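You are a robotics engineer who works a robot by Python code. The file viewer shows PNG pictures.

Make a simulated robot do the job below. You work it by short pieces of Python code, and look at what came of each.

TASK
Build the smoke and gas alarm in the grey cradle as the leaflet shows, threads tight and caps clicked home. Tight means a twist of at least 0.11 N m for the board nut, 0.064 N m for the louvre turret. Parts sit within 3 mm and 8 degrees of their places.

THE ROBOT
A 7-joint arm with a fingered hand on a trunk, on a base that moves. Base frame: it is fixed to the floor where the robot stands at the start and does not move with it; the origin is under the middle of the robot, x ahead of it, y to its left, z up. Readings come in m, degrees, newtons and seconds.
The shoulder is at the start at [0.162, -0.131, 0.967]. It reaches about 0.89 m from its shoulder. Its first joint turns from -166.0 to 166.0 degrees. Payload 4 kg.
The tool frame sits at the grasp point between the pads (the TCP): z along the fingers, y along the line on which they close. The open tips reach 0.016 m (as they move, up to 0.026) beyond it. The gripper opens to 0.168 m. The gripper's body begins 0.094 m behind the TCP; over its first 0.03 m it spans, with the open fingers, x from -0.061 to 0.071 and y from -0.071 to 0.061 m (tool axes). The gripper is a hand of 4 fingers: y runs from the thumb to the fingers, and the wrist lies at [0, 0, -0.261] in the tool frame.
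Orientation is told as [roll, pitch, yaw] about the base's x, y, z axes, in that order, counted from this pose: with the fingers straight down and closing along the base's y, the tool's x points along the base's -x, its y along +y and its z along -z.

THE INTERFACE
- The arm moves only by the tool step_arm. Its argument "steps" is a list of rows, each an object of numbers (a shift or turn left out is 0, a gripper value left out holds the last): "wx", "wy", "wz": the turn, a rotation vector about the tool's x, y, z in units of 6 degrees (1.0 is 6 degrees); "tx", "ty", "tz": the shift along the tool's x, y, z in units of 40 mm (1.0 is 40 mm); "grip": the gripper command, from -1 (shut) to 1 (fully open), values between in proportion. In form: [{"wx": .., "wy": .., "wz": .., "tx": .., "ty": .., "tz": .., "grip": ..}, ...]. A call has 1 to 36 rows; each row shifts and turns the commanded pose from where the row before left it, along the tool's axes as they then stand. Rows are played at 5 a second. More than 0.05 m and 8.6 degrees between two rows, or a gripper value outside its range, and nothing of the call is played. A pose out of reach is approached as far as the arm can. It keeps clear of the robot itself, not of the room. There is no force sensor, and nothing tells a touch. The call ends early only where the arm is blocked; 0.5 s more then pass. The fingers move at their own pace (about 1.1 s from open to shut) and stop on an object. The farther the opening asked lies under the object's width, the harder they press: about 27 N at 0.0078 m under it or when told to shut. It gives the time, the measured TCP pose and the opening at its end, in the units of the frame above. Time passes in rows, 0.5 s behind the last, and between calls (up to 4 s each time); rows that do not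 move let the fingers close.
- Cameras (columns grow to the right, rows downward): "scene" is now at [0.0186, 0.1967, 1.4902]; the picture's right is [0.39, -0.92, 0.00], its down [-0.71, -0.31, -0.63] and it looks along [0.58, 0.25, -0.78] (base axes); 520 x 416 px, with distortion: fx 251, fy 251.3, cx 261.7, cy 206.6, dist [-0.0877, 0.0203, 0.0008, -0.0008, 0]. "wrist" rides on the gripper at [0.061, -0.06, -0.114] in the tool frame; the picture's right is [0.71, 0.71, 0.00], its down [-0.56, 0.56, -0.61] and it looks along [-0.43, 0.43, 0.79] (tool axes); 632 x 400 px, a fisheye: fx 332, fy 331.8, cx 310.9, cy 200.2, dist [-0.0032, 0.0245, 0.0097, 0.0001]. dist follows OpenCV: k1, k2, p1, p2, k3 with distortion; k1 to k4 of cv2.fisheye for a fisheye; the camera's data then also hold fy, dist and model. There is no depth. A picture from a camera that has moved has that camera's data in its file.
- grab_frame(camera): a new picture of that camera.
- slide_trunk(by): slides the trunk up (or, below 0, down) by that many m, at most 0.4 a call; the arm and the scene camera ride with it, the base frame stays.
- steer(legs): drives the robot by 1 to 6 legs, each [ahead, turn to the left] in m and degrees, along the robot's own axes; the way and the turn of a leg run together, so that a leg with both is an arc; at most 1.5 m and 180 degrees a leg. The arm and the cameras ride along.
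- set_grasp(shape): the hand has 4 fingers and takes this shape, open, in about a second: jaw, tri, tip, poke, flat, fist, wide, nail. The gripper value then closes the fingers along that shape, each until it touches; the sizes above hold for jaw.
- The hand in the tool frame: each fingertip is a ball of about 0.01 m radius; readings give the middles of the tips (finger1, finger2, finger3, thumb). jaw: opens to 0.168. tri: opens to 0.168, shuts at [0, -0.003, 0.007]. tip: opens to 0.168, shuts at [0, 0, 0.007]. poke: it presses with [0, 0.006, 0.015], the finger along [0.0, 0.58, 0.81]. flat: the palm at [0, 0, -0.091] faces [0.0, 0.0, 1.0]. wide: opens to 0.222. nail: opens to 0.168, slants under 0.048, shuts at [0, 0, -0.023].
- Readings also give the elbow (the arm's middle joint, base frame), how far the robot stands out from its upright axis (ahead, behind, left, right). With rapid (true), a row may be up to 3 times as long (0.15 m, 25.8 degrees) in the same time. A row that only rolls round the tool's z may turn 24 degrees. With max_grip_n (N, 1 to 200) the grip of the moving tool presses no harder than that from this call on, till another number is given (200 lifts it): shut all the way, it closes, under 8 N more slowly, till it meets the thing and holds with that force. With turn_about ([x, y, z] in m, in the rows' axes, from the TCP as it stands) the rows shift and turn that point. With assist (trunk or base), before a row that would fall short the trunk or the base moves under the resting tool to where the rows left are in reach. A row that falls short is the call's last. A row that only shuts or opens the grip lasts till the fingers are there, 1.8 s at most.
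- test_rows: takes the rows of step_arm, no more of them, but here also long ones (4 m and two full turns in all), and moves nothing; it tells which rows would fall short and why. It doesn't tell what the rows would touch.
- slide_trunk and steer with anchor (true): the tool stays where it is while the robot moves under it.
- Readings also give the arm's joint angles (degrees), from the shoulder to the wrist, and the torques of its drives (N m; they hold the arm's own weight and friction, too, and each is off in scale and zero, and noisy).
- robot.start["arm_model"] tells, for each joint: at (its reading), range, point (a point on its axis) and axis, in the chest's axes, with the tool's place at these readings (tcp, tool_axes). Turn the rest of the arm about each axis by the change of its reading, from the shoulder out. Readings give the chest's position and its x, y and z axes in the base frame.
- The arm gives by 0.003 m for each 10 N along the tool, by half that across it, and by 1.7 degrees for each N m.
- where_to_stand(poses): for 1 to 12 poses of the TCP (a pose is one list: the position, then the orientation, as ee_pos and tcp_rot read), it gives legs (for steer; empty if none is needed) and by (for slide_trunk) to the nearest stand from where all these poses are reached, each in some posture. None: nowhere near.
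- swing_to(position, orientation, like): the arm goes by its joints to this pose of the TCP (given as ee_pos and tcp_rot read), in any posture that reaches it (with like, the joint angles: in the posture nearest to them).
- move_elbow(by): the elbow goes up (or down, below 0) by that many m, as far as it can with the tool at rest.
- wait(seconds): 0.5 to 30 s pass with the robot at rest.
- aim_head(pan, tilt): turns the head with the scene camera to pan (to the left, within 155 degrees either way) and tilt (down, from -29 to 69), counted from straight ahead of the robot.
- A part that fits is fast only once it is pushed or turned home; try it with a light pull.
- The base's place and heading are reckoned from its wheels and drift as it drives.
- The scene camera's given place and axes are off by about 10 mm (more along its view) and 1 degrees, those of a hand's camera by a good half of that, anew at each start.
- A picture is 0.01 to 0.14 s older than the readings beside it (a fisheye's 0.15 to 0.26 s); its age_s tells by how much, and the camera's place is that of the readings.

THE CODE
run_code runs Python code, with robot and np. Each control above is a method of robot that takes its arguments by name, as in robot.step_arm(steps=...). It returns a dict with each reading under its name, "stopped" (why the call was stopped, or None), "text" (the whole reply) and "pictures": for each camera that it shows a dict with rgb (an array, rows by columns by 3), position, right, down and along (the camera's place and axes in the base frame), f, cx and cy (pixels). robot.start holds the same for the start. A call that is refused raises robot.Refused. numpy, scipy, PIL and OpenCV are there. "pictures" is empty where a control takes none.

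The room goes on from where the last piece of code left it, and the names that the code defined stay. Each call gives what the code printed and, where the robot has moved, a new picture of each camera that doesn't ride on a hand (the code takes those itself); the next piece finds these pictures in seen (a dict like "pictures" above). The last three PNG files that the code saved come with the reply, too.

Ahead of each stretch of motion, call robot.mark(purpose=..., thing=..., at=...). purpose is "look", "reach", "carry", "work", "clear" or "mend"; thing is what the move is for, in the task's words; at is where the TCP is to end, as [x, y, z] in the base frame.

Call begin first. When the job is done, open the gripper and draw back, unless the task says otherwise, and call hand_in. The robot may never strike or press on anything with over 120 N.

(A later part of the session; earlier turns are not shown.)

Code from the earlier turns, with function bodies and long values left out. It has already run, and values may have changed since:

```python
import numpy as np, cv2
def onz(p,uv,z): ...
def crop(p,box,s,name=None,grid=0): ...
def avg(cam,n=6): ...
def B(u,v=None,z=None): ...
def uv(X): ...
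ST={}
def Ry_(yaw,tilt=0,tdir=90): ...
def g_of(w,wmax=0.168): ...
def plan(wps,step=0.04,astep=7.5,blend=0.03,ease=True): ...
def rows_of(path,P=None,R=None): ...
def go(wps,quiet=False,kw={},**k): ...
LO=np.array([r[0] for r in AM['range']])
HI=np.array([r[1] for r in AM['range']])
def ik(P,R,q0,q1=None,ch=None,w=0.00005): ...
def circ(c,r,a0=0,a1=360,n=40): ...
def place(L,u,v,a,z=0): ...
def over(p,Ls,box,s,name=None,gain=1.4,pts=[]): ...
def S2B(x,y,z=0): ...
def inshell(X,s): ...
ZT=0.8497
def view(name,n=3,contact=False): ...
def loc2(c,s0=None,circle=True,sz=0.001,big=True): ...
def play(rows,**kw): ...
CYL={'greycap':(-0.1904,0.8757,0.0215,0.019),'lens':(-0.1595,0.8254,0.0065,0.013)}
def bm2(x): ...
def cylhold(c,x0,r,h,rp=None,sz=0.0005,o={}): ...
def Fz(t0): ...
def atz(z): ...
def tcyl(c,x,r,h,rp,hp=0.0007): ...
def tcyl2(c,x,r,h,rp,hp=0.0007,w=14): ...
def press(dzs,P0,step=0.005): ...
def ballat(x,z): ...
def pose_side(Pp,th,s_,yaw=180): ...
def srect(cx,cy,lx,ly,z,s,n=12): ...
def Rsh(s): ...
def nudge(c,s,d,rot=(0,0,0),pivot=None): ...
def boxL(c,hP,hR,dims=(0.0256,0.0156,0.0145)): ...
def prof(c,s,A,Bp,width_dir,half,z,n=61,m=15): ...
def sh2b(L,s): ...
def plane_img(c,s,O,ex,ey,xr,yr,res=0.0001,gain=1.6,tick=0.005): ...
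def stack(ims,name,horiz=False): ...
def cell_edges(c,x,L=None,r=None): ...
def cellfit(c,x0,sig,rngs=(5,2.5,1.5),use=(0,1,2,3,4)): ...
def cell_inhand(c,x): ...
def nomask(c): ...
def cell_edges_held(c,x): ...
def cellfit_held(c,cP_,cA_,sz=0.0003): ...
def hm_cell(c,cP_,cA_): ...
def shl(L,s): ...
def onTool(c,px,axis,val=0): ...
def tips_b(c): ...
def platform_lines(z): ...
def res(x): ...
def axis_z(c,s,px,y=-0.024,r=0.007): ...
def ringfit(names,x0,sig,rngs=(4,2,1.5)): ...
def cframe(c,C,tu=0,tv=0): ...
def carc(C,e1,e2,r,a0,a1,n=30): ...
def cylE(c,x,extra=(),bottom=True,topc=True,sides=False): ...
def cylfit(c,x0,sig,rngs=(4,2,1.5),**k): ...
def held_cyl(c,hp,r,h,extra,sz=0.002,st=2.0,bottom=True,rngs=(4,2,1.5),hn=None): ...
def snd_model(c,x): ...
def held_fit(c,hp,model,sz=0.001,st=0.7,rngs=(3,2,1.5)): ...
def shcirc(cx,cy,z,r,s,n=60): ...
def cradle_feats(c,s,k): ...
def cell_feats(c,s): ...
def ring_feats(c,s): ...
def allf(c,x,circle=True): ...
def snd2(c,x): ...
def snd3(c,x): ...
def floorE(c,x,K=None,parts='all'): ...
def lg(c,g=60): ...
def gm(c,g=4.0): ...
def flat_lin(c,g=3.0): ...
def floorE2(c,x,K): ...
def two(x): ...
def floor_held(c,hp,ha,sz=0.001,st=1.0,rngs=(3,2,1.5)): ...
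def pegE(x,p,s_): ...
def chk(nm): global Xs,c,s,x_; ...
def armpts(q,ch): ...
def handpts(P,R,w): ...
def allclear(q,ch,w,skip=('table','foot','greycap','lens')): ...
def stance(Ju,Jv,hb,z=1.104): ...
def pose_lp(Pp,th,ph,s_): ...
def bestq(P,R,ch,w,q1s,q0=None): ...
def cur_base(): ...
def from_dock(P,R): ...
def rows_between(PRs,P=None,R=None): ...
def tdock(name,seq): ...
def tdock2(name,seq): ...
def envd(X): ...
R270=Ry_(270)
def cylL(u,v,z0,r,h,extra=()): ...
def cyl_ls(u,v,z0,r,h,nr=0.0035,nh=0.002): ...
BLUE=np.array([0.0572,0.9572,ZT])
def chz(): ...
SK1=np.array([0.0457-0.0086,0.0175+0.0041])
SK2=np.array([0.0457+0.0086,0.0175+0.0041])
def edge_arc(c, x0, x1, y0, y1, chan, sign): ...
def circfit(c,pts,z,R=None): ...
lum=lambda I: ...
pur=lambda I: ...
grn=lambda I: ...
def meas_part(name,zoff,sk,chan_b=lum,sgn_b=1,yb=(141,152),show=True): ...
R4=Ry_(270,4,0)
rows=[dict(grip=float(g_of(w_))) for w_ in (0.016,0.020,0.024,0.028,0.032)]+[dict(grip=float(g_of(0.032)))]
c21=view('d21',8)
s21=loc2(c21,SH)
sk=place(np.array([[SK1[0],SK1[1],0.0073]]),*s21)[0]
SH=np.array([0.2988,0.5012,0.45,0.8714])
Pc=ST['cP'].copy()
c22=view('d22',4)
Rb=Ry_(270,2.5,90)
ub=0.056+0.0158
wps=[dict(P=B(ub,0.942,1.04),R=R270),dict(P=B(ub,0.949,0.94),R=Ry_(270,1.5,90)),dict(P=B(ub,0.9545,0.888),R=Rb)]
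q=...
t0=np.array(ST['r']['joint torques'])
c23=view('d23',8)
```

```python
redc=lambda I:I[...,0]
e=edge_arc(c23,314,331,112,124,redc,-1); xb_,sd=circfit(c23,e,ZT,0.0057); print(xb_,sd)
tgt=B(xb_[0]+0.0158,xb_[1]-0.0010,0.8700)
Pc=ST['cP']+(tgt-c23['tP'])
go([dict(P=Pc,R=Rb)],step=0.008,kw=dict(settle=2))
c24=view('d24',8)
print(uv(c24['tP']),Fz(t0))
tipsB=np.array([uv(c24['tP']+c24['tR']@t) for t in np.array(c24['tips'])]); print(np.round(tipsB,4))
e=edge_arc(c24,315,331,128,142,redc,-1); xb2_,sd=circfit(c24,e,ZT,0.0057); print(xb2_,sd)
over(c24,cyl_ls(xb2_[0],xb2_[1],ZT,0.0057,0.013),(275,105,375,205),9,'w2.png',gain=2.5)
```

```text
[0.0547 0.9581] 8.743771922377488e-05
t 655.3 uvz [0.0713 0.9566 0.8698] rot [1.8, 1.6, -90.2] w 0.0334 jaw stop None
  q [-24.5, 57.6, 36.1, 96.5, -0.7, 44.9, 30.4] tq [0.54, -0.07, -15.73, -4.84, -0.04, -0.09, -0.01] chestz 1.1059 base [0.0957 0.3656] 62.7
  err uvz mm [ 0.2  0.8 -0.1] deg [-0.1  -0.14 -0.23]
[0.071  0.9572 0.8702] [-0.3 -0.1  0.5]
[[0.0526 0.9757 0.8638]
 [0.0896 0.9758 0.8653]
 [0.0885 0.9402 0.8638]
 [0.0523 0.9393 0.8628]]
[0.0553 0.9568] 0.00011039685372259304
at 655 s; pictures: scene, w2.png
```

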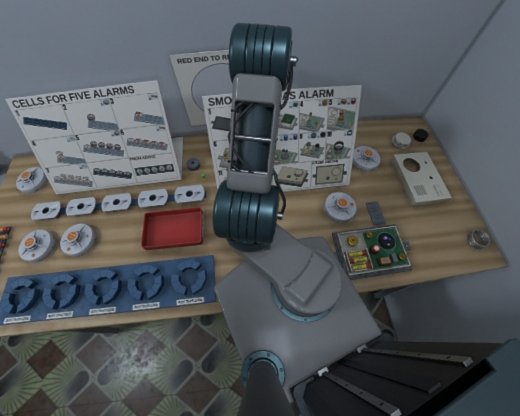

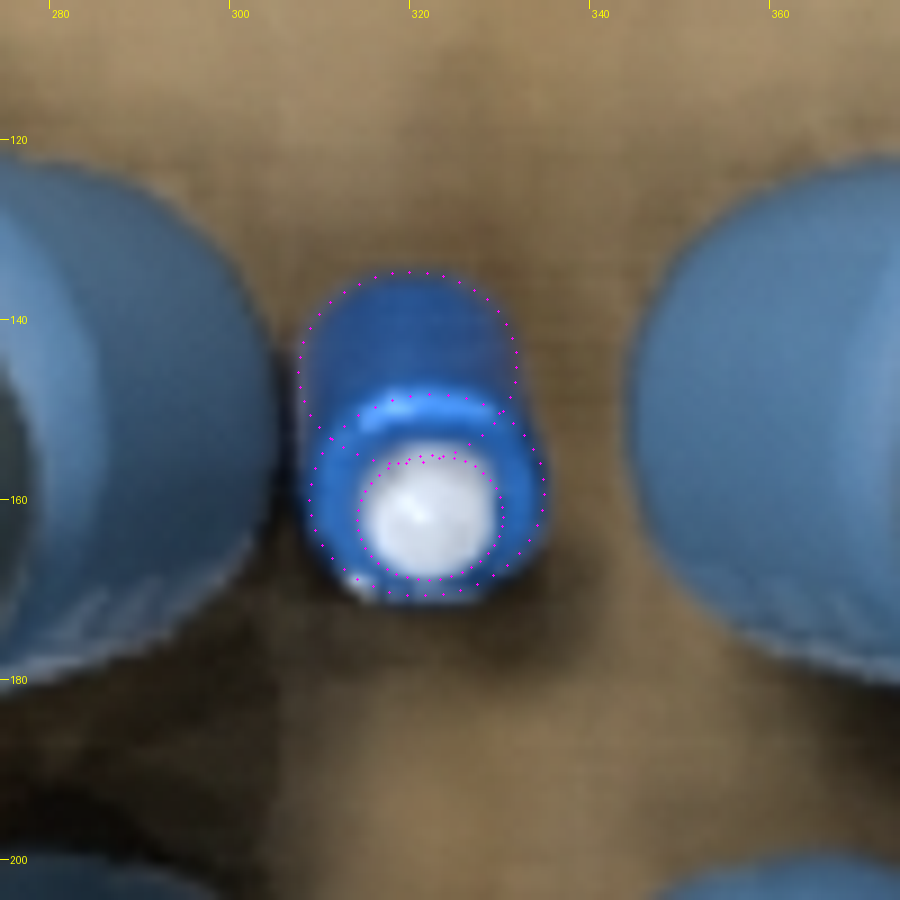

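```python
go([dict(P=ST['cP']+B(0,-0.0011,-0.0009),R=Rb)],kw=dict(settle=0),quiet=True)
r=play([dict(grip=-1)]*6,max_grip_n=3)
c25=view('d25',6)
print(uv(c25['tP']),np.round(c25['tips'],4))
robot.mark(purpose="carry",thing="blue part",at=list(map(float,B(0.366,0.523,0.899))))
go([dict(P=ST['cP']+B(0,-0.004,0.022),R=Ry_(270,1.5,90))],step=0.007,kw=dict(settle=2))
c26=view('d26',6)
print(uv(c26['tP']),np.round(c26['tips'],4))
a=over(c25,[],(290,125,360,195),9,gain=2.5)
b=over(c26,[],(290,125,360,195),9,gain=2.5)
stack([a,b],'w3.png',horiz=True)
```

```text
err uvz mm [0.4 1.3 0.8] deg [-0.1  -0.14 -0.23]
t 658.0 q7 30.2 P [0.0721 0.9561 0.8684] err [ 1.1  1.5 -0.6] tq [-0.01, -0.18, -15.19, -4.5, -0.15, -0.12, 0.02] tips [[19, 0, 5], [0, 8, 7], [-11, 0, 8], [-1, -20, 6]]
[0.0714 0.9558 0.869 ] [[ 0.0192  0.0004  0.0054]
 [ 0.      0.0082  0.0072]
 [-0.0109  0.0003  0.0075]
 [-0.0006 -0.0198  0.0064]]
t 659.7 uvz [0.0709 0.9528 0.8902] rot [1.1, 1.0, -90.2] w 0.0157 jaw stop None
  q [-24.1, 57.3, 33.2, 96.5, -0.5, 48.8, 30.3] tq [0.35, -0.26, -14.94, -4.89, 0.02, 0.0, -0.01] chestz 1.1064 base [0.0957 0.3656] 62.7
  err uvz mm [-0.1  2.1 -0.8] deg [-0.02 -0.07 -0.21]
[0.071  0.9518 0.8911] [[ 0.0192  0.0004  0.0054]
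 [ 0.      0.0082  0.0072]
 [-0.0109  0.0003  0.0075]
 [-0.0006 -0.0198  0.0064]]
at 660 s; pictures: scene, w3.png
```

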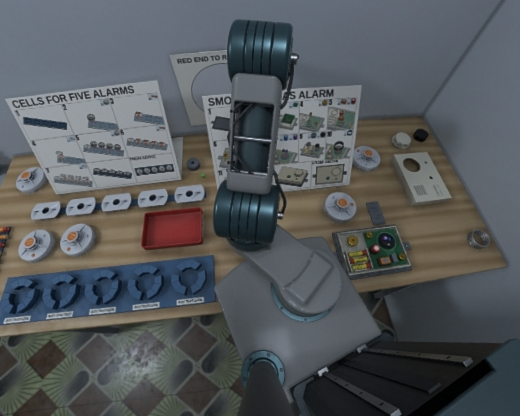

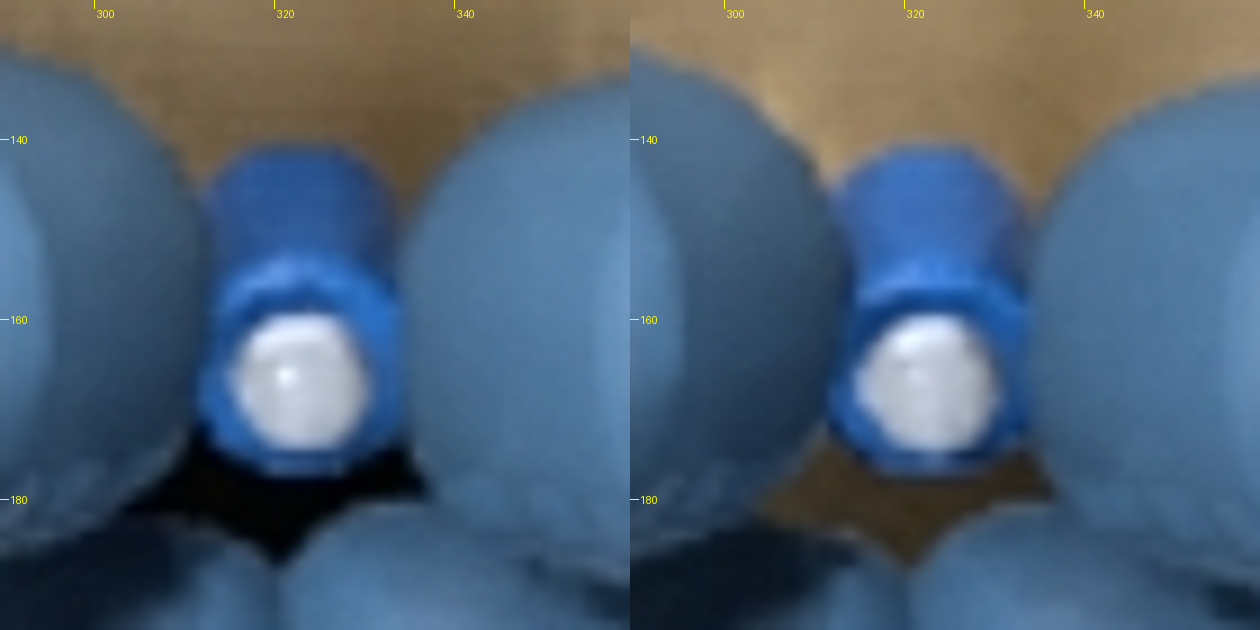

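```python
S2b=S2B(SK2[0],SK2[1],0.0073); print(S2b)
ub=0.071
go([dict(P=B(ub,0.946,0.96),R=R270),dict(P=B(ub,0.943,1.05),R=R270),dict(P=B(ub,0.942,1.155),R=R270),dict(P=B(0.10,0.86,1.178),R=R270),dict(P=B(0.20,0.72,1.10),R=R270)],step=0.036,kw=dict(settle=0))
print(chz())
if chz()>1.1015:
    Ph=B(S2b[0]+0.0130,S2b[1],0.9055)
    go([dict(P=B(0.35,0.55,0.975),R=R270),dict(P=Ph+np.array([0,0,0.025]),R=R270),dict(P=Ph,R=R270)],step=0.04,kw=dict(settle=2))
t0=np.array(ST['r']['joint torques'])
blu=lambda I:I[...,2]
c27,s27,pb,skm=meas_part('d27',0.0183,SK2,chan_b=blu,yb=(137,147))
crop(c27,(0,0,632,400),2,'w.png',grid=20)
```

```text
[0.3529 0.5232 0.8787]
t 663.8 uvz [0.2017 0.7189 1.098 ] rot [0.0, 0.2, -90.3] w 0.0155 jaw stop None
  q [-7.6, 79.1, -16.3, 115.3, -1.2, 81.0, -7.3] tq [-0.14, -0.58, -5.46, -5.71, 0.03, -0.01, -0.02] chestz 1.1066 base [0.0957 0.3656] 62.7
  err uvz mm [ 1.7 -1.1 -2. ] deg [ 0.14  0.14 -0.3 ]
1.1066
t 666.5 uvz [0.3647 0.5236 0.9046] rot [-0.1, 0.1, -90.1] w 0.0155 jaw stop None
  q [15.9, 103.7, 11.5, 126.7, 0.0, 42.0, -56.5] tq [-0.4, 0.02, -10.17, -4.19, 0.13, -0.06, 0.01] chestz 1.1057 base [0.0957 0.3656] 62.7
  err uvz mm [-1.3  0.4 -0.9] deg [ 0.    0.14 -0.1 ]
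fit [0.2987 0.5014 1.0269 0.8714] n 67 med 0.2 inl 0.9
part [0.352  0.5243] 0.08 z 0.8871 sock [0.3526 0.524  0.8787] d mm [ 0.6 -0.3 -8.4]
at 667 s; pictures: scene, w2.png, w.png
```

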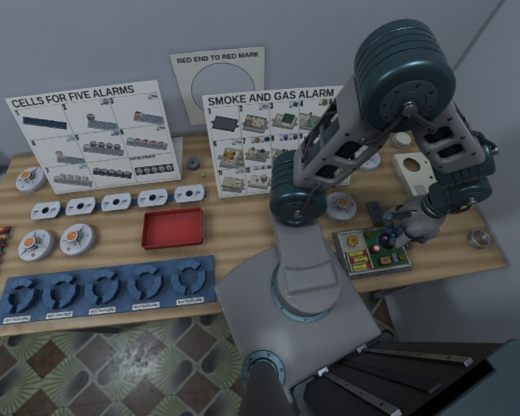

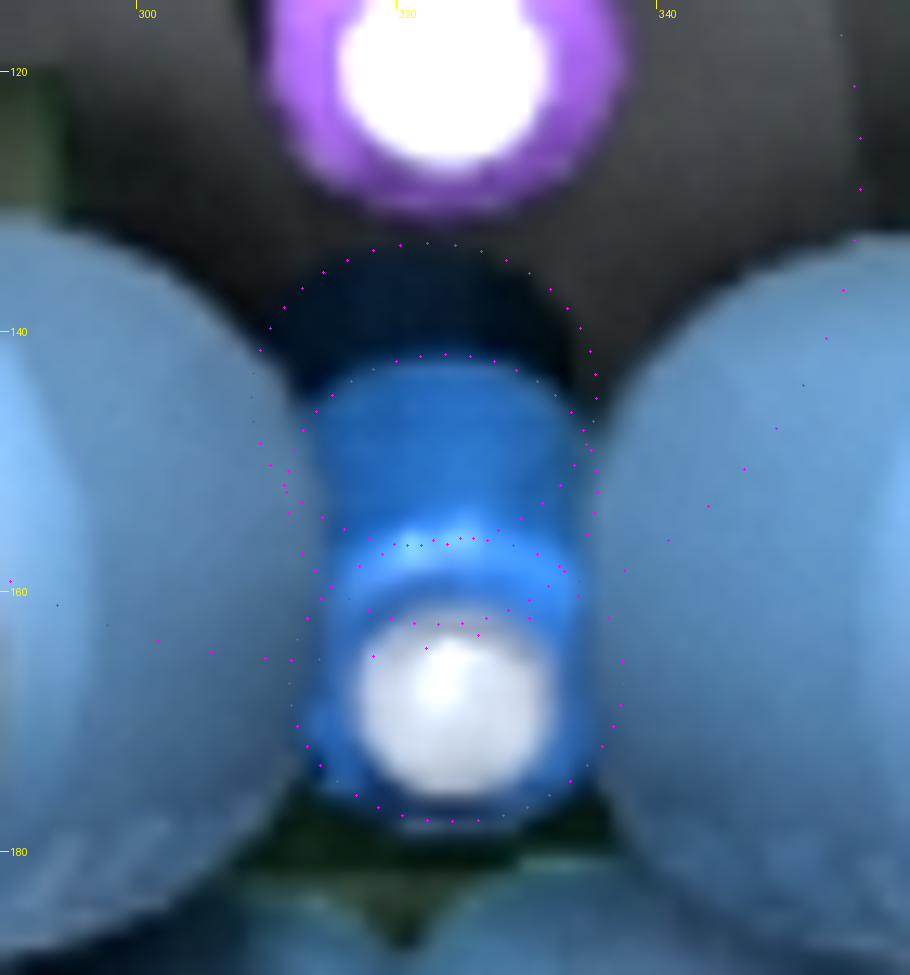

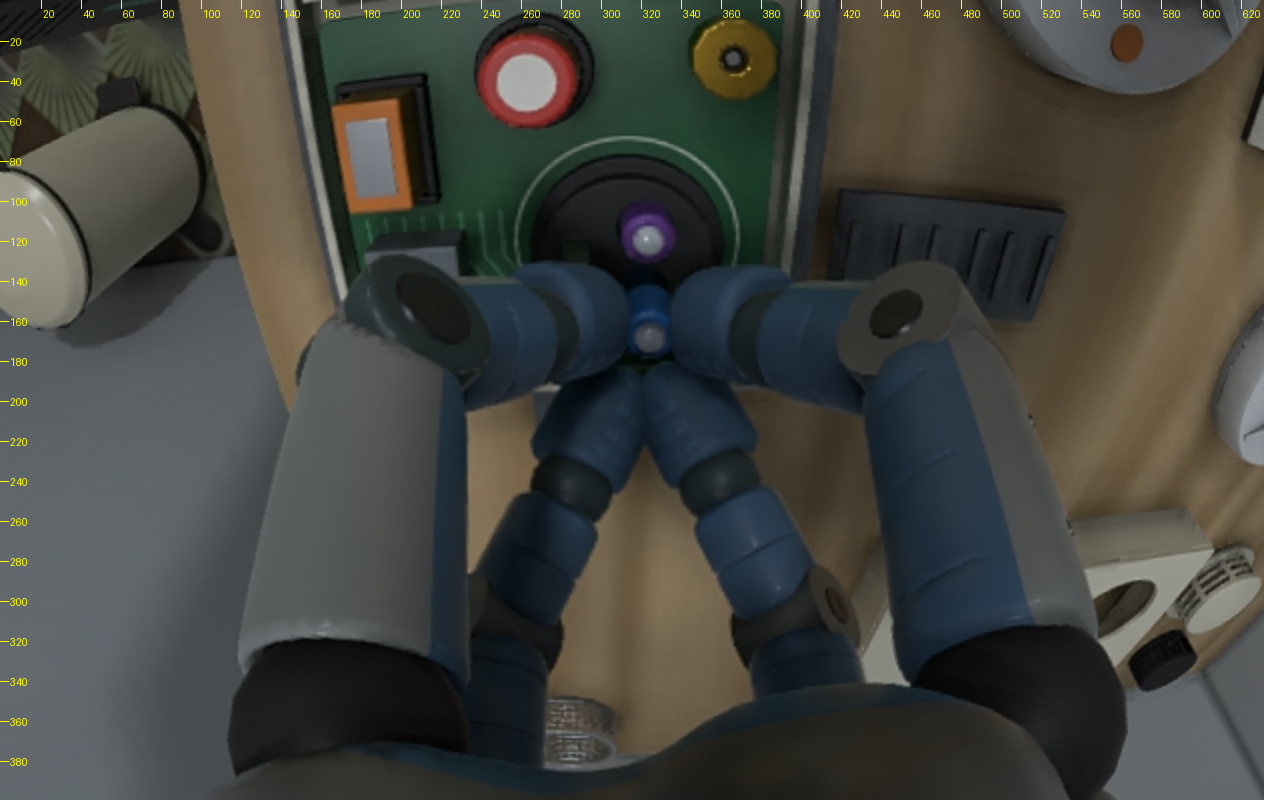

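```python
go([dict(P=ST['cP']+B(0.0020,-0.0009,-0.0066),R=R270)],step=0.004,kw=dict(settle=3,max_grip_n=1))
c28,s28,pb,skm=meas_part('d28',0.0188,SK2,chan_b=blu,yb=(135,147)); print(Fz(t0),np.round(c28['tips'],4))
```

```text
t 667.8 uvz [0.3676 0.523  0.8981] rot [-0.1, 0.1, -90.1] w 0.0155 jaw stop None
  q [16.2, 103.5, 12.7, 126.7, 0.0, 40.8, -56.7] tq [-0.01, 0.03, -10.17, -4.17, 0.07, 0.06, 0.01] chestz 1.1057 base [0.0957 0.3656] 62.7
  err uvz mm [-0.3  0.7 -0.8] deg [ 0.    0.14 -0.1 ]
fit [0.2987 0.5013 1.0472 0.8715] n 64 med 0.2 inl 0.94
part [0.3537 0.5226] 0.09 z 0.8801 sock [0.3526 0.5239 0.8788] d mm [-1.1  1.3 -1.3]
[ 0.3 -0.1 -0.4] [[ 0.0192  0.0004  0.0054]
 [ 0.0001  0.0096  0.0076]
 [-0.0109  0.0003  0.0075]
 [ 0.0003 -0.0211  0.0063]]
at 668 s; pictures: scene, w2.png
```

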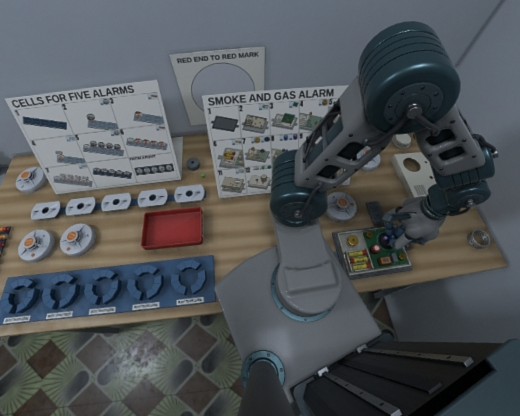

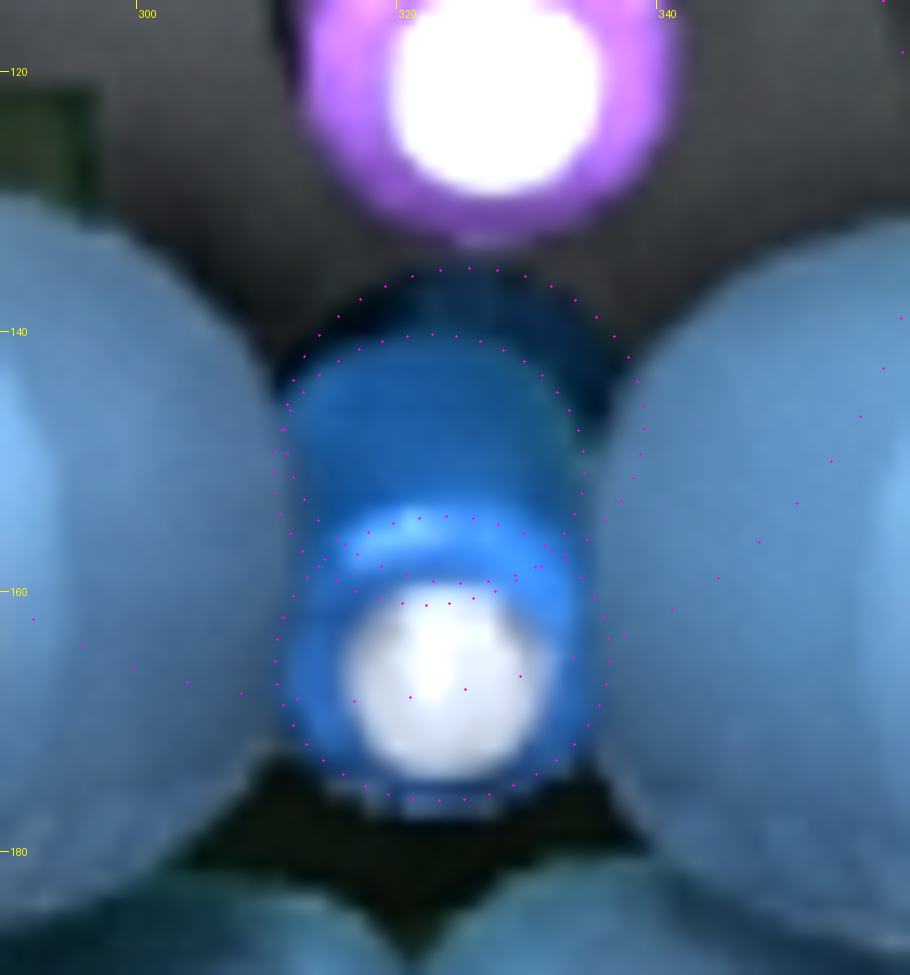

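```python
go([dict(P=ST['cP']+B(0.0,0.0010,-0.0005),R=R270)],step=0.004,kw=dict(settle=2))
c29,s29,pb,skm=meas_part('d29',0.0188,SK2,chan_b=blu,yb=(135,147)); print(Fz(t0),np.round(c29['tips'],4))
```

```text
t 668.7 uvz [0.3676 0.5242 0.8989] rot [-0.1, 0.1, -90.1] w 0.0159 jaw stop None
  q [16.2, 103.4, 12.8, 126.6, 0.0, 40.7, -56.5] tq [0.31, -0.18, -10.4, -4.24, 0.04, 0.06, 0.0] chestz 1.1057 base [0.0957 0.3656] 62.7
  err uvz mm [-0.4  0.9  0.5] deg [ 0.    0.14 -0.1 ]
fit [0.2988 0.5017 1.0382 0.8716] n 64 med 0.18 inl 0.89
part [0.3541 0.5245] 0.14 z 0.88 sock [0.3527 0.5243 0.8789] d mm [-1.4 -0.2 -1.1]
[ 0.2 -0.1 -0.9] [[ 0.0192  0.0004  0.0054]
 [-0.0006  0.0104  0.0071]
 [-0.0118 -0.0002  0.0071]
 [ 0.0003 -0.0211  0.0063]]
at 669 s; pictures: scene, w2.png
```

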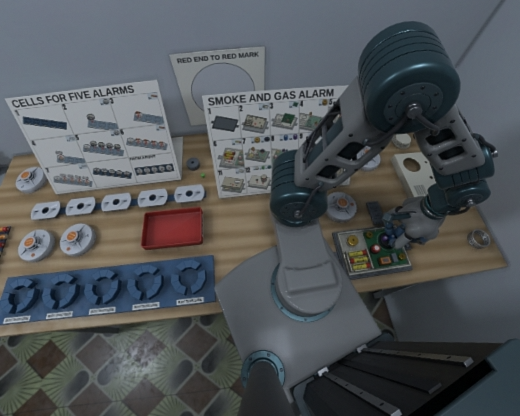

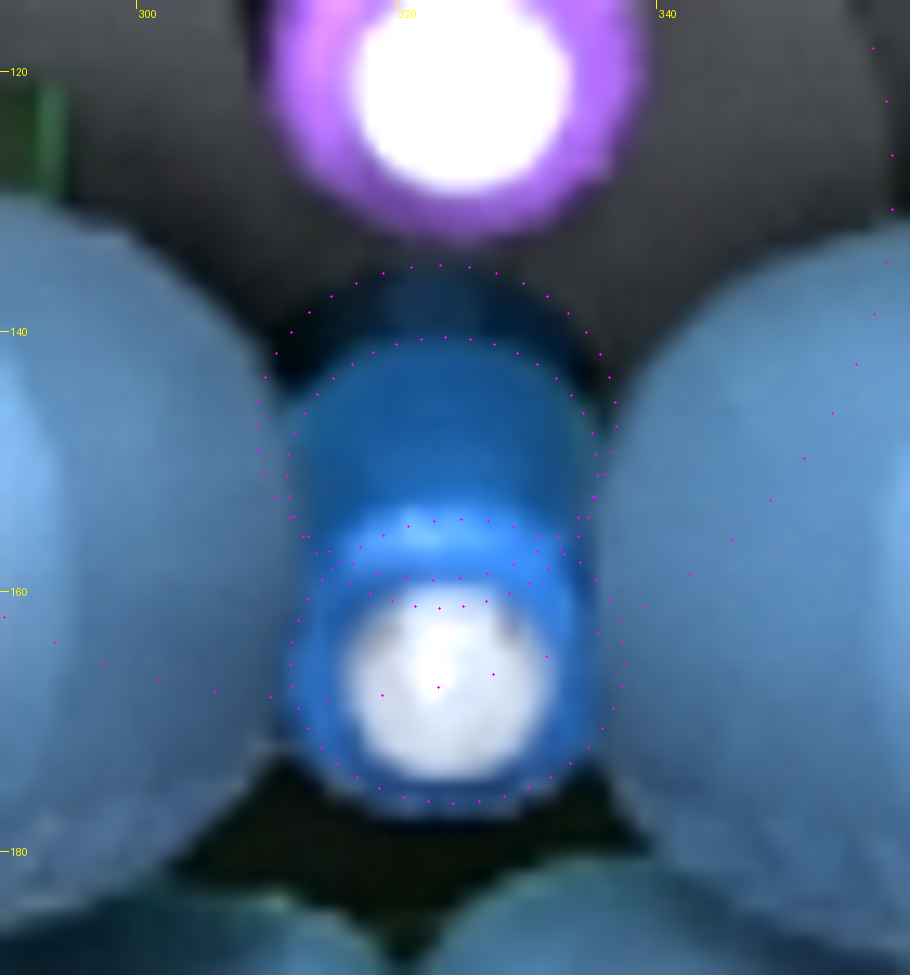

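```python
robot.mark(purpose="clear",thing="blue part",at=list(map(float,ST['cP'])))
rows=[dict(grip=float(g_of(w_))) for w_ in (0.016,0.020,0.024,0.028,0.032)]+[dict(grip=float(g_of(0.032)))]
r=play(rows)
c30=view('d30',8); s30=loc2(c30,SH)
Ls=[]
for SKx in (SK1,SK2):
    sk=place(np.array([[SKx[0],SKx[1],0.0073]]),*s30)[0]
    Ls+=[circ(sk,0.0065),circ(sk+[0,0,0.008],0.0056),circ(sk+[0,0,0.0095],0.0033)]
over(c30,Ls,(280,90,370,190),9,'w2.png',gain=2)
```

```text
t 670.5 q7 -56.5 P [0.3675 0.5242 0.8989] err [-0.4  0.9  0.5] tq [0.18, -0.08, -10.35, -4.2, 0.07, 0.04, -0.02] tips [[26, 0, 7], [1, 25, 7], [-26, 0, 7], [-1, -25, 6]]
fit [0.2988 0.5018 0.9743 0.8718] n 75 med 0.23 inl 0.93
at 671 s; pictures: scene, w2.png
```

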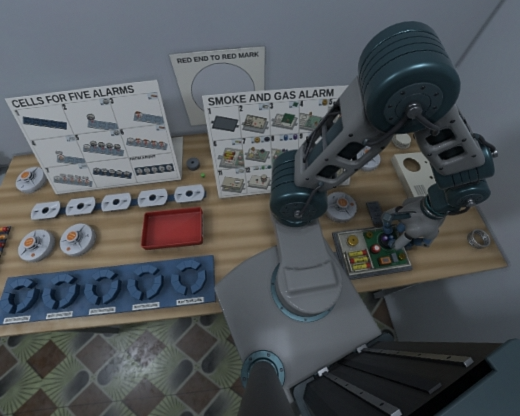

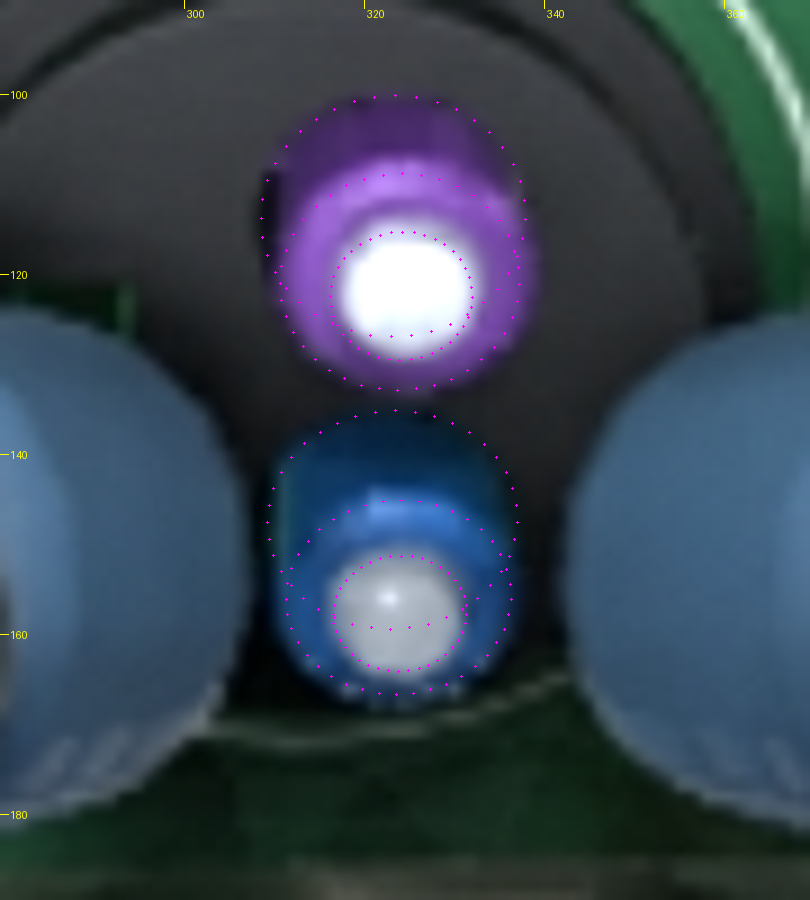

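```python
Pp=B(S2B(0.0457,0.0146,0.0173+0.019))
robot.mark(purpose="work",thing="purple and blue parts",at=list(map(float,Pp-np.array([0,0,0.008]))))
go([dict(P=ST['cP']+np.array([0,0,0.019]),R=R270),dict(P=Pp+np.array([0,0,0.009]),R=R270,g=-1)],step=0.01,blend=0.004,kw=dict(settle=3,max_grip_n=200))
t0=np.array(ST['r']['joint torques'])
c31=view('d31',4); print(uv(c31['tP']),np.round(c31['tips'],4))
s31=loc2(c31,SH)
tipsB=np.array([inshell(uv(c31['tP']+c31['tR']@t),s31) for t in np.array(c31['tips'])]); print(np.round(tipsB,4))
crop(c31,(220,60,420,260),5,'w2.png',grid=10)
```

```text
t 672.9 uvz [0.3445 0.5172 0.9146] rot [-0.1, 0.1, -90.1] w 0.0002 jaw stop None
  q [14.7, 106.9, 7.1, 129.9, 0.0, 43.1, -58.5] tq [0.26, 0.01, -9.17, -4.35, 0.06, 0.02, 0.0] chestz 1.1057 base [0.0957 0.3656] 62.7
  err uvz mm [ 0.1  1.  -2.1] deg [ 0.    0.14 -0.1 ]
[0.3443 0.5167 0.9162] [[ 0.009   0.0001  0.0073]
 [-0.0006  0.0092  0.0068]
 [-0.0092  0.      0.0073]
 [-0.0004 -0.0083  0.0068]]
fit [0.2983 0.5011 0.7013 0.8719] n 70 med 0.3 inl 1.0
[[0.04   0.0215 0.0369]
 [0.0532 0.021  0.0374]
 [0.0526 0.0084 0.0369]
 [0.0405 0.0089 0.0374]]
at 673 s; pictures: scene, w2.png
```

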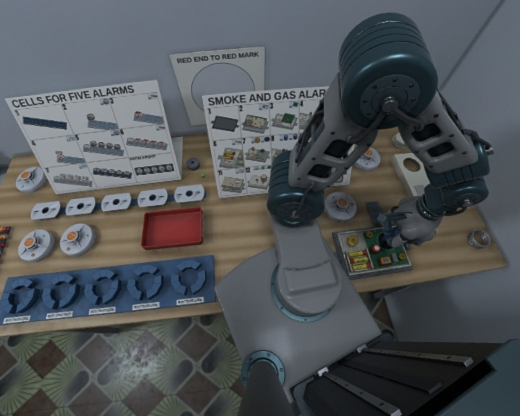

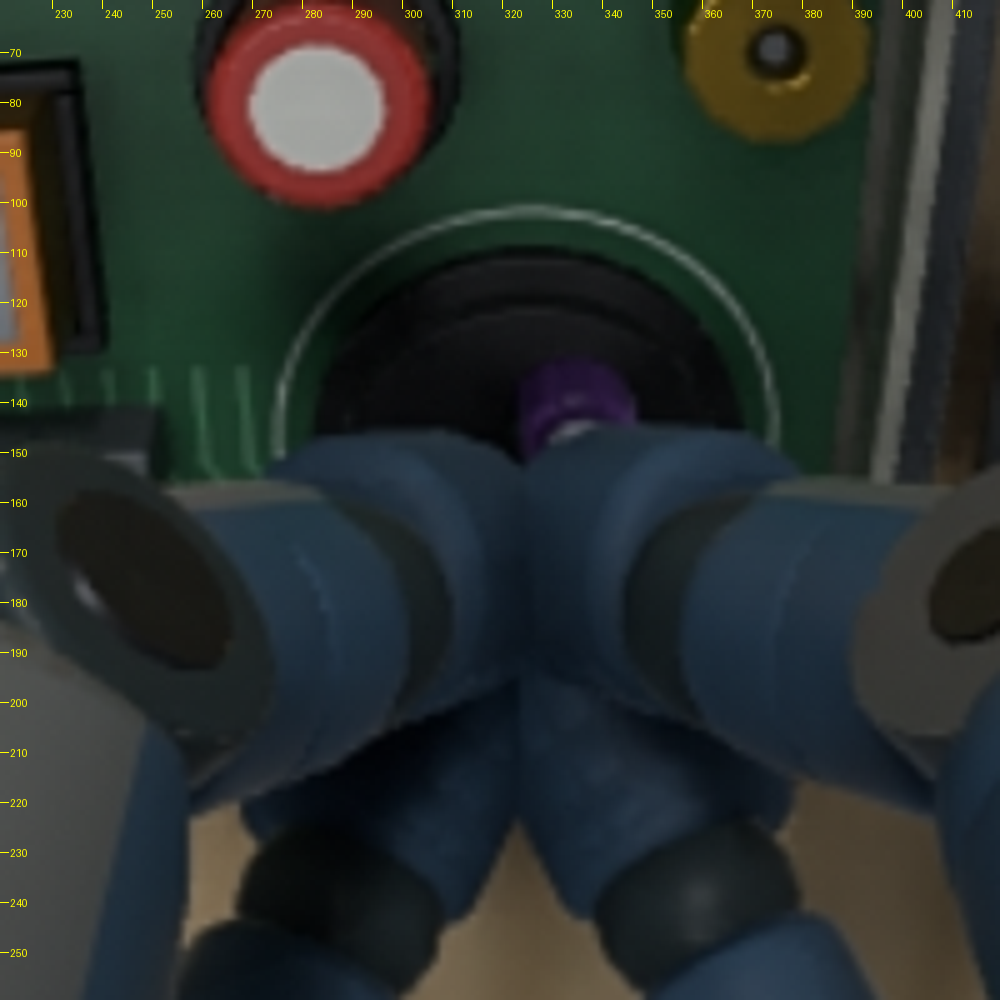

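```python
P0=ST['cP']+B(-0.0008,0.0003,0)
for dz in (0.013,0.0185):
    go([dict(P=P0-np.array([0,0,dz]),R=R270)],step=0.004,kw=dict(settle=1),quiet=True)
    print(np.round(uv(ST['P']),4),Fz(t0),np.round(ST['r']['fingertips'],4).tolist())
c32=view('d32',4,contact=True)
crop(c32,(220,60,420,260),5,'w2.png',grid=10)
```

```text
err uvz mm [-0.7  0.5  2.8] deg [ 0.07  0.07 -0.2 ]
[0.3429 0.517  0.9065] [-0.9  0.4  8.6] [[0.009, 0.0001, 0.0073], [-0.0006, 0.0092, 0.0068], [-0.0092, 0.0, 0.0073], [-0.0004, -0.0083, 0.0068]]
  err uvz mm [0.7 1.1 7.4] deg [ 0.21 -0.07 -0.  ]
[0.3443 0.5175 0.9056] [-2.9  1.9 27.5] [[0.009, 0.0001, 0.0073], [0.0004, 0.0084, 0.0068], [-0.0092, 0.0, 0.0073], [-0.0004, -0.0083, 0.0068]]
at 675 s; pictures: scene, w2.png
```

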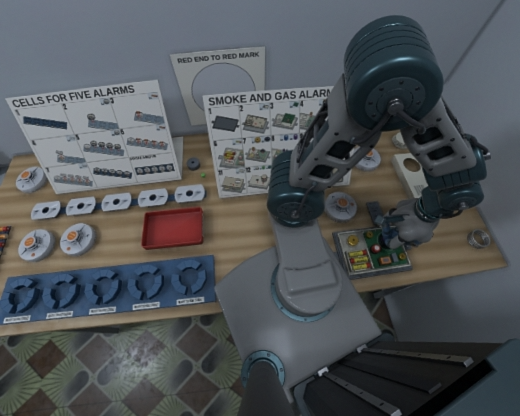

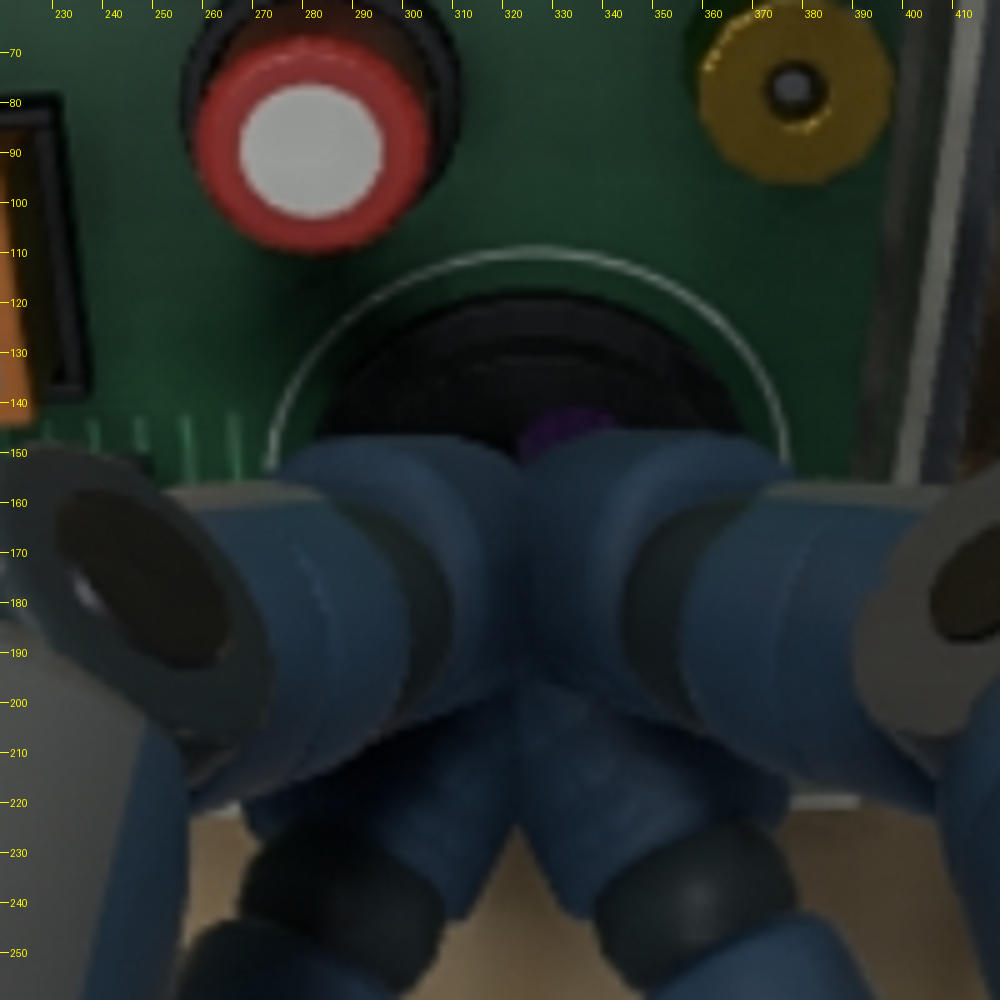

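```python
robot.mark(purpose="clear",thing="purple and blue parts",at=list(map(float,B(0.335,0.525,0.97))))
go([dict(P=P0+np.array([0,0,0.005]),R=R270),dict(P=B(0.335,0.525,0.97),R=R270)],step=0.025,kw=dict(settle=2))
c33=view('d33',6); s33=loc2(c33,SH)
Ls=[]
for SKx in (SK1,SK2):
    sk=place(np.array([[SKx[0],SKx[1],0.0073]]),*s33)[0]
    Ls+=[circ(sk,0.0065),circ(sk+[0,0,0.008],0.0056)]
over(c33,Ls,(260,70,360,160),10,'w2.png',gain=2)
ps=avg('scene',8)
crop(ps,(160,110,260,210),10,'s.png',grid=10)
print(LO,HI)
print(CYL)
```

```text
t 676.8 uvz [0.3362 0.5237 0.9682] rot [-0.2, 0.1, -90.2] w 0.0002 jaw stop None
  q [13.7, 106.7, -1.5, 127.5, 0.0, 54.1, -57.3] tq [0.16, -0.24, -7.84, -5.01, 0.01, 0.09, -0.02] chestz 1.1049 base [0.0957 0.3656] 62.7
  err uvz mm [ 1.2 -1.3 -1.8] deg [-0.07  0.21 -0.2 ]
fit [0.2984 0.5007 0.486  0.8712] n 119 med 0.25 inl 1.0
[-164. -135.  -84.    2.  -84. -115. -172.] [164. 135. 118. 147.  84. 115. 172.]
{'greycap': (-0.1904, 0.8757, 0.0215, 0.019), 'lens': (-0.1595, 0.8254, 0.0065, 0.013)}
at 677 s; pictures: scene, w2.png, s.png
```

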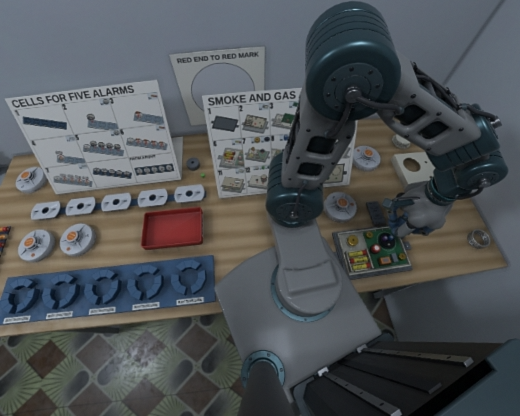

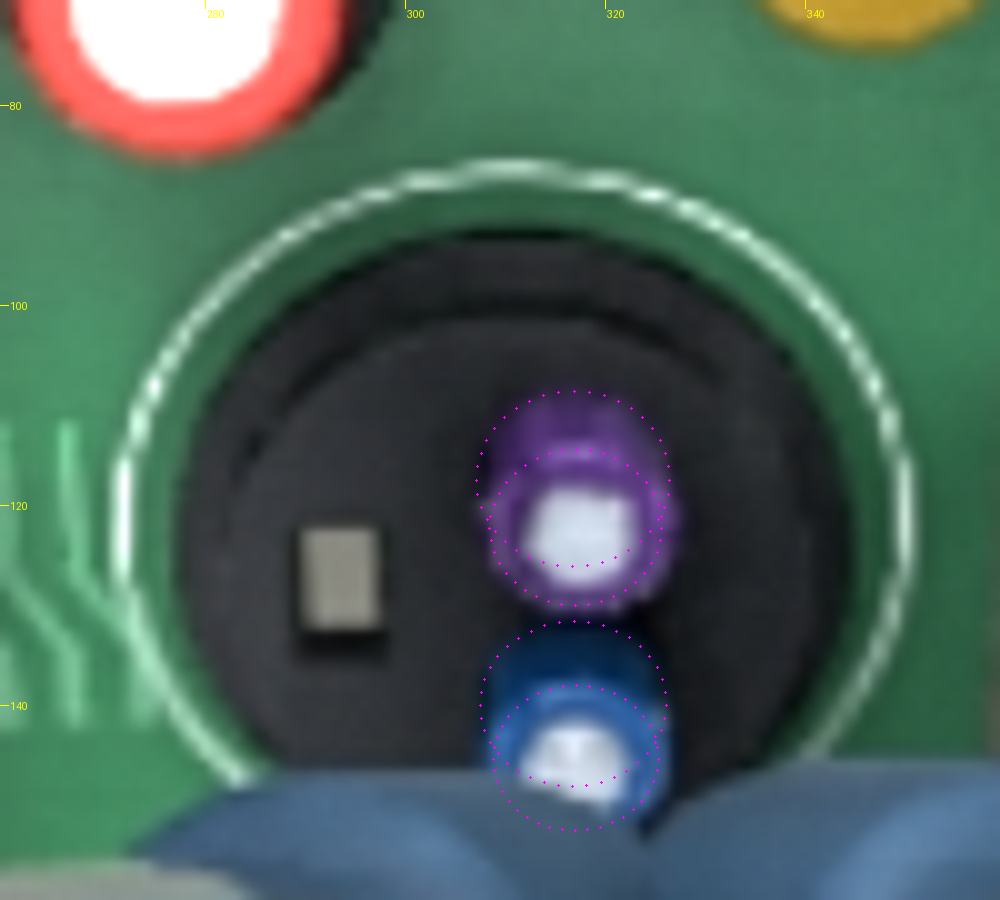

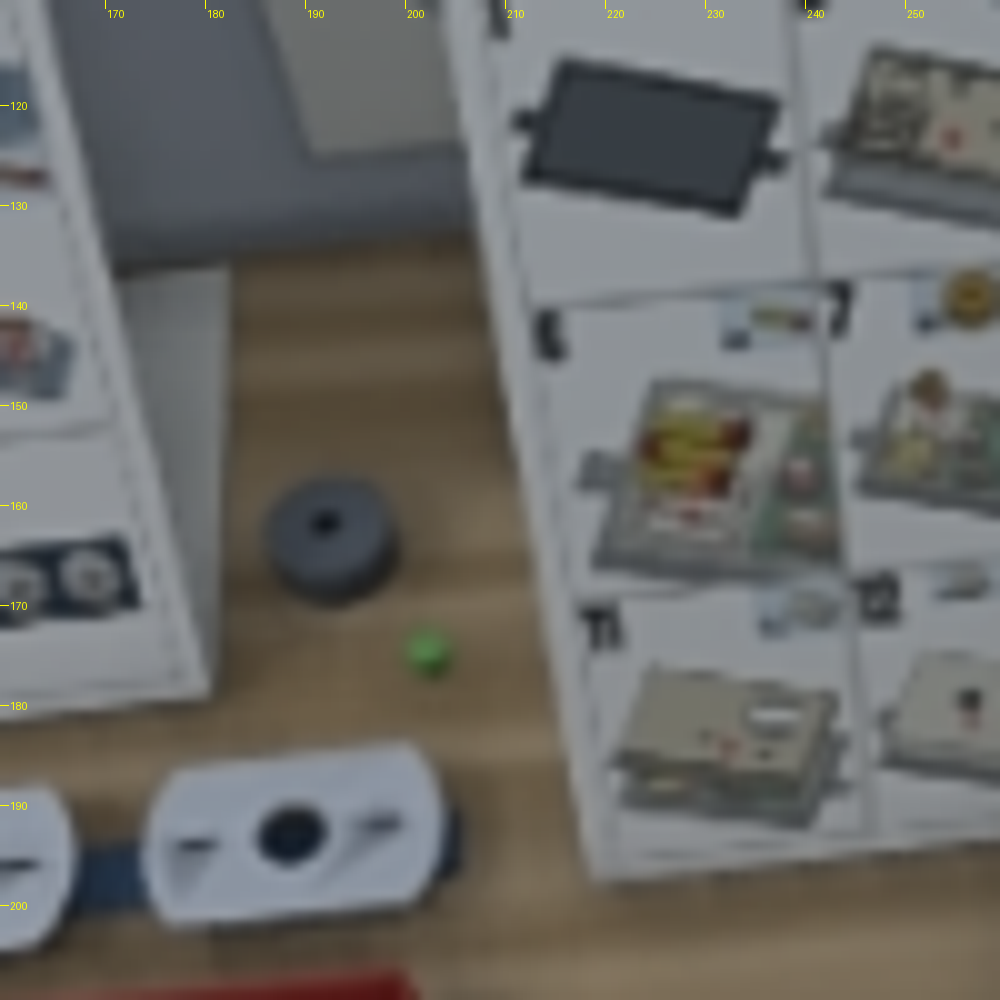

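```python
SH=np.array([0.2986,0.5011,0.47,0.8714])
# scene-based relative measures, anchored on L1's bottom-left corner
pts={'L1bl':((218.7,197.5),ZT+0.003),'L2br':((180.5,179),ZT+0.003),'L2foot':((182.3,136),ZT+0.003),'cap':((192,162),ZT+0.0187),'lens':((202.2,173.8),ZT+0.012),'plate':((204,186),ZT+0.015)}
for k,(px,z) in pts.items(): print(k,np.round(uv(onz(ps,px,z)),4))
CAPG=np.array([-0.2014,0.8667])
qs=np.array([-24,58,36,96,0,45,0.])
for yaw in (360,180):
  for ua,w_ in ((-0.176,0.074),(-0.172,0.076),(-0.168,0.078)):
    for tl,td in ((0,0),(2,0),(4,90),(4,60)):
        R_=Ry_(yaw,tl,td); q0=qs.copy(); q0[6]=-22 if yaw==360 else 158
        o=ik(B(ua,0.8667,0.8735),R_,q0); a_=allclear(o[0],None,w_)
        print(yaw,ua,tl,td,np.round(o[0]),a_['l1'],a_['l2'],a_['wall'])
qs=np.array(ST['r']['joint angles'])
for yaw in (360,390,405,420,240,225):
    d=np.radians(yaw-360 if yaw>300 else yaw-180)
    Pz=B(S2B(-0.0521+0.027*np.cos(d),0.0329+0.027*np.sin(d),0.02))
    q0=qs.copy(); q0[6]=np.clip(-40+270-yaw,-170,170)
    o=ik(Pz,Ry_(yaw),q0); print(yaw,np.round(o[0]),o[1:])
```

```text
L1bl [-0.1217  0.734   0.8527]
L2br [-0.2446  0.8205  0.8527]
L2foot [-0.2452  1.0129  0.8527]
cap [-0.2034  0.8735  0.8684]
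lens [-0.1709  0.8254  0.8617]
plate [-0.165   0.7749  0.8647]
360 -0.176 0 0 [-45.  47.  29. 107.   0.  44. -30.] (9.8, 'J6') (14.9, 'fing') (80.4, 'fing')
360 -0.176 2 0 [-45.  46.  30. 106.   3.  45. -30.] (17.7, 'J6') (13.9, 'fing') (80.4, 'fing')
360 -0.176 4 90 [-47.  49.  27. 110.   1.  38. -30.] (13.5, 'J6') (14.7, 'fing') (83.9, 'fing')
360 -0.176 4 60 [-47.  47.  28. 109.   4.  40. -30.] (19.2, 'palm') (13.9, 'fing') (83.3, 'fing')
360 -0.172 0 0 [-45.  48.  29. 107.   0.  44. -30.] (6.6, 'J6') (18.3, 'fing') (80.1, 'fing')
360 -0.172 2 0 [-45.  46.  30. 106.   3.  45. -30.] (14.1, 'J6') (17.2, 'fing') (80.1, 'fing')
360 -0.172 4 90 [-47.  49.  27. 111.   1.  38. -31.] (9.5, 'J6') (18.2, 'fing') (83.6, 'fing')
360 -0.172 4 60 [-47.  48.  28. 109.   4.  40. -31.] (16.0, 'palm') (17.2, 'fing') (83.1, 'fing')
360 -0.168 0 0 [-44.  48.  29. 107.   0.  44. -31.] (4.7, 'J6') (21.7, 'fing') (79.8, 'fing')
360 -0.168 2 0 [-45.  47.  30. 106.   3.  44. -31.] (10.7, 'J6') (20.5, 'fing') (79.8, 'fing')
360 -0.168 4 90 [-46.  50.  27. 111.   1.  38. -31.] (5.6, 'J6') (21.7, 'fing') (83.3, 'fing')
360 -0.168 4 60 [-47.  48.  28. 110.   4.  40. -31.] (13.1, 'palm') (20.6, 'fing') (82.8, 'fing')
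180 -0.176 0 0 [-45.  47.  29. 107.   0.  44. 150.] (9.8, 'J6') (14.9, 'fing') (32.0, 'cam')
180 -0.176 2 0 [-45.  46.  30. 106.   3.  45. 150.] (17.8, 'J6') (13.9, 'fing') (32.0, 'cam')
180 -0.176 4 90 [-47.  49.  27. 110.   1.  38. 150.] (13.5, 'J6') (14.7, 'fing') (41.0, 'cam')
180 -0.176 4 60 [-47.  47.  28. 109.   4.  40. 150.] (19.2, 'palm') (13.9, 'fing') (39.8, 'cam')
180 -0.172 0 0 [-45.  48.  29. 107.   0.  44. 150.] (6.6, 'J6') (18.3, 'fing') (32.0, 'cam')
180 -0.172 2 0 [-45.  46.  30. 106.   3.  45. 150.] (14.1, 'J6') (17.2, 'fing') (32.0, 'cam')
180 -0.172 4 90 [-47.  49.  27. 111.   1.  38. 149.] (9.5, 'J6') (18.2, 'fing') (41.0, 'cam')
180 -0.172 4 60 [-47.  48.  28. 109.   4.  40. 149.] (16.0, 'palm') (17.2, 'fing') (39.8, 'cam')
180 -0.168 0 0 [-44.  48.  29. 107.   0.  44. 149.] (4.6, 'J6') (21.7, 'fing') (32.0, 'cam')
180 -0.168 2 0 [-45.  47.  30. 106.   3.  44. 149.] (10.7, 'J6') (20.5, 'fing') (32.0, 'cam')
180 -0.168 4 90 [-46.  50.  27. 111.   1.  38. 149.] (5.7, 'J6') (21.7, 'fing') (41.0, 'cam')
180 -0.168 4 60 [-47.  48.  28. 110.   4.  40. 149.] (13.1, 'palm') (20.6, 'fing') (39.8, 'cam')
360 [   5.  114.    2.  142.   -0.   35. -146.] (np.float64(2.2468833248770264e-07), np.float64(4.0830474318668415e-05))
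390 [   1.  114.    4.  141.   -0.   36. -172.] (np.float64(3.1746420851590845e-07), np.float64(5.79266572118527e-05))
405 [ -35.  135.   17.  122.    1.   41. -172.] (np.float64(0.006348189368460945), np.float64(1.1121906147686509))
420 [ -48.  135.   20.  119.    5.   41. -172.] (np.float64(0.03407478157859214), np.float64(6.050568908065375))
240 [  3. 111.   1. 145.  -0.  35. -20.] (np.float64(2.0702994686898122e-07), np.float64(3.8849874973287644e-05))
225 [  3. 111.   1. 144.  -0.  35.  -7.] (np.float64(2.0651811420417368e-07), np.float64(3.826607381095904e-05))
at 677 s; pictures: none, as the robot has not moved
```

```python
def tst(wps,**k):
    p_=plan(wps,step=0.045,astep=8,ease=False); rows=rows_of(p_)
    o=robot.test_rows(steps=rows[:36])
    return len(rows),o['text'][:330]
for yaw,off in ((360,0),(360,0.02),(300,0),(270,0),(240,0),(240,0.02),(225,0),(200,0),(180,0)):
    d=np.radians(yaw-360 if yaw>=300 else yaw-180)
    Pz=B(S2B(-0.0521+off*np.cos(d),0.0329+off*np.sin(d),0.018))
    print(yaw,off,tst([dict(P=Pz+np.array([0,0,0.06]),R=Ry_(yaw)),dict(P=Pz,R=Ry_(yaw))]))
```

```text
360 0 (13, 'every row is in reach\nfingertips at the last pose, as now bent (base frame): [[0.543, 0.204, 0.881], [0.552, 0.213, 0.881], [0.561, 0.204, 0.881], [0.552, 0.196, 0.881]]')
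360 0.02 (13, 'every row is in reach\nfingertips at the last pose, as now bent (base frame): [[0.557, 0.19, 0.881], [0.566, 0.199, 0.881], [0.575, 0.19, 0.881], [0.566, 0.182, 0.881]]')
300 0 (6, 'every row is in reach\nfingertips at the last pose, as now bent (base frame): [[0.548, 0.212, 0.881], [0.56, 0.209, 0.881], [0.557, 0.196, 0.881], [0.545, 0.2, 0.881]]')
270 0 (4, 'every row is in reach\nfingertips at the last pose, as now bent (base frame): [[0.552, 0.213, 0.881], [0.561, 0.204, 0.881], [0.552, 0.195, 0.881], [0.544, 0.204, 0.881]]')
240 0 (6, 'every row is in reach\nfingertips at the last pose, as now bent (base frame): [[0.557, 0.212, 0.881], [0.56, 0.199, 0.881], [0.548, 0.196, 0.881], [0.545, 0.208, 0.881]]')
240 0.02 (6, 'every row is in reach\nfingertips at the last pose, as now bent (base frame): [[0.576, 0.217, 0.881], [0.579, 0.205, 0.881], [0.567, 0.202, 0.881], [0.564, 0.213, 0.881]]')
225 0 (7, 'every row is in reach\nfingertips at the last pose, as now bent (base frame): [[0.559, 0.211, 0.881], [0.559, 0.198, 0.881], [0.546, 0.198, 0.881], [0.547, 0.21, 0.881]]')
200 0 (11, 'every row is in reach\nfingertips at the last pose, as now bent (base frame): [[0.561, 0.207, 0.881], [0.555, 0.196, 0.881], [0.544, 0.201, 0.881], [0.55, 0.212, 0.881]]')
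180 0 (13, 'every row is in reach\nfingertips at the last pose, as now bent (base frame): [[0.561, 0.204, 0.881], [0.552, 0.195, 0.881], [0.543, 0.204, 0.881], [0.552, 0.212, 0.881]]')
at 677 s; pictures: scene
```

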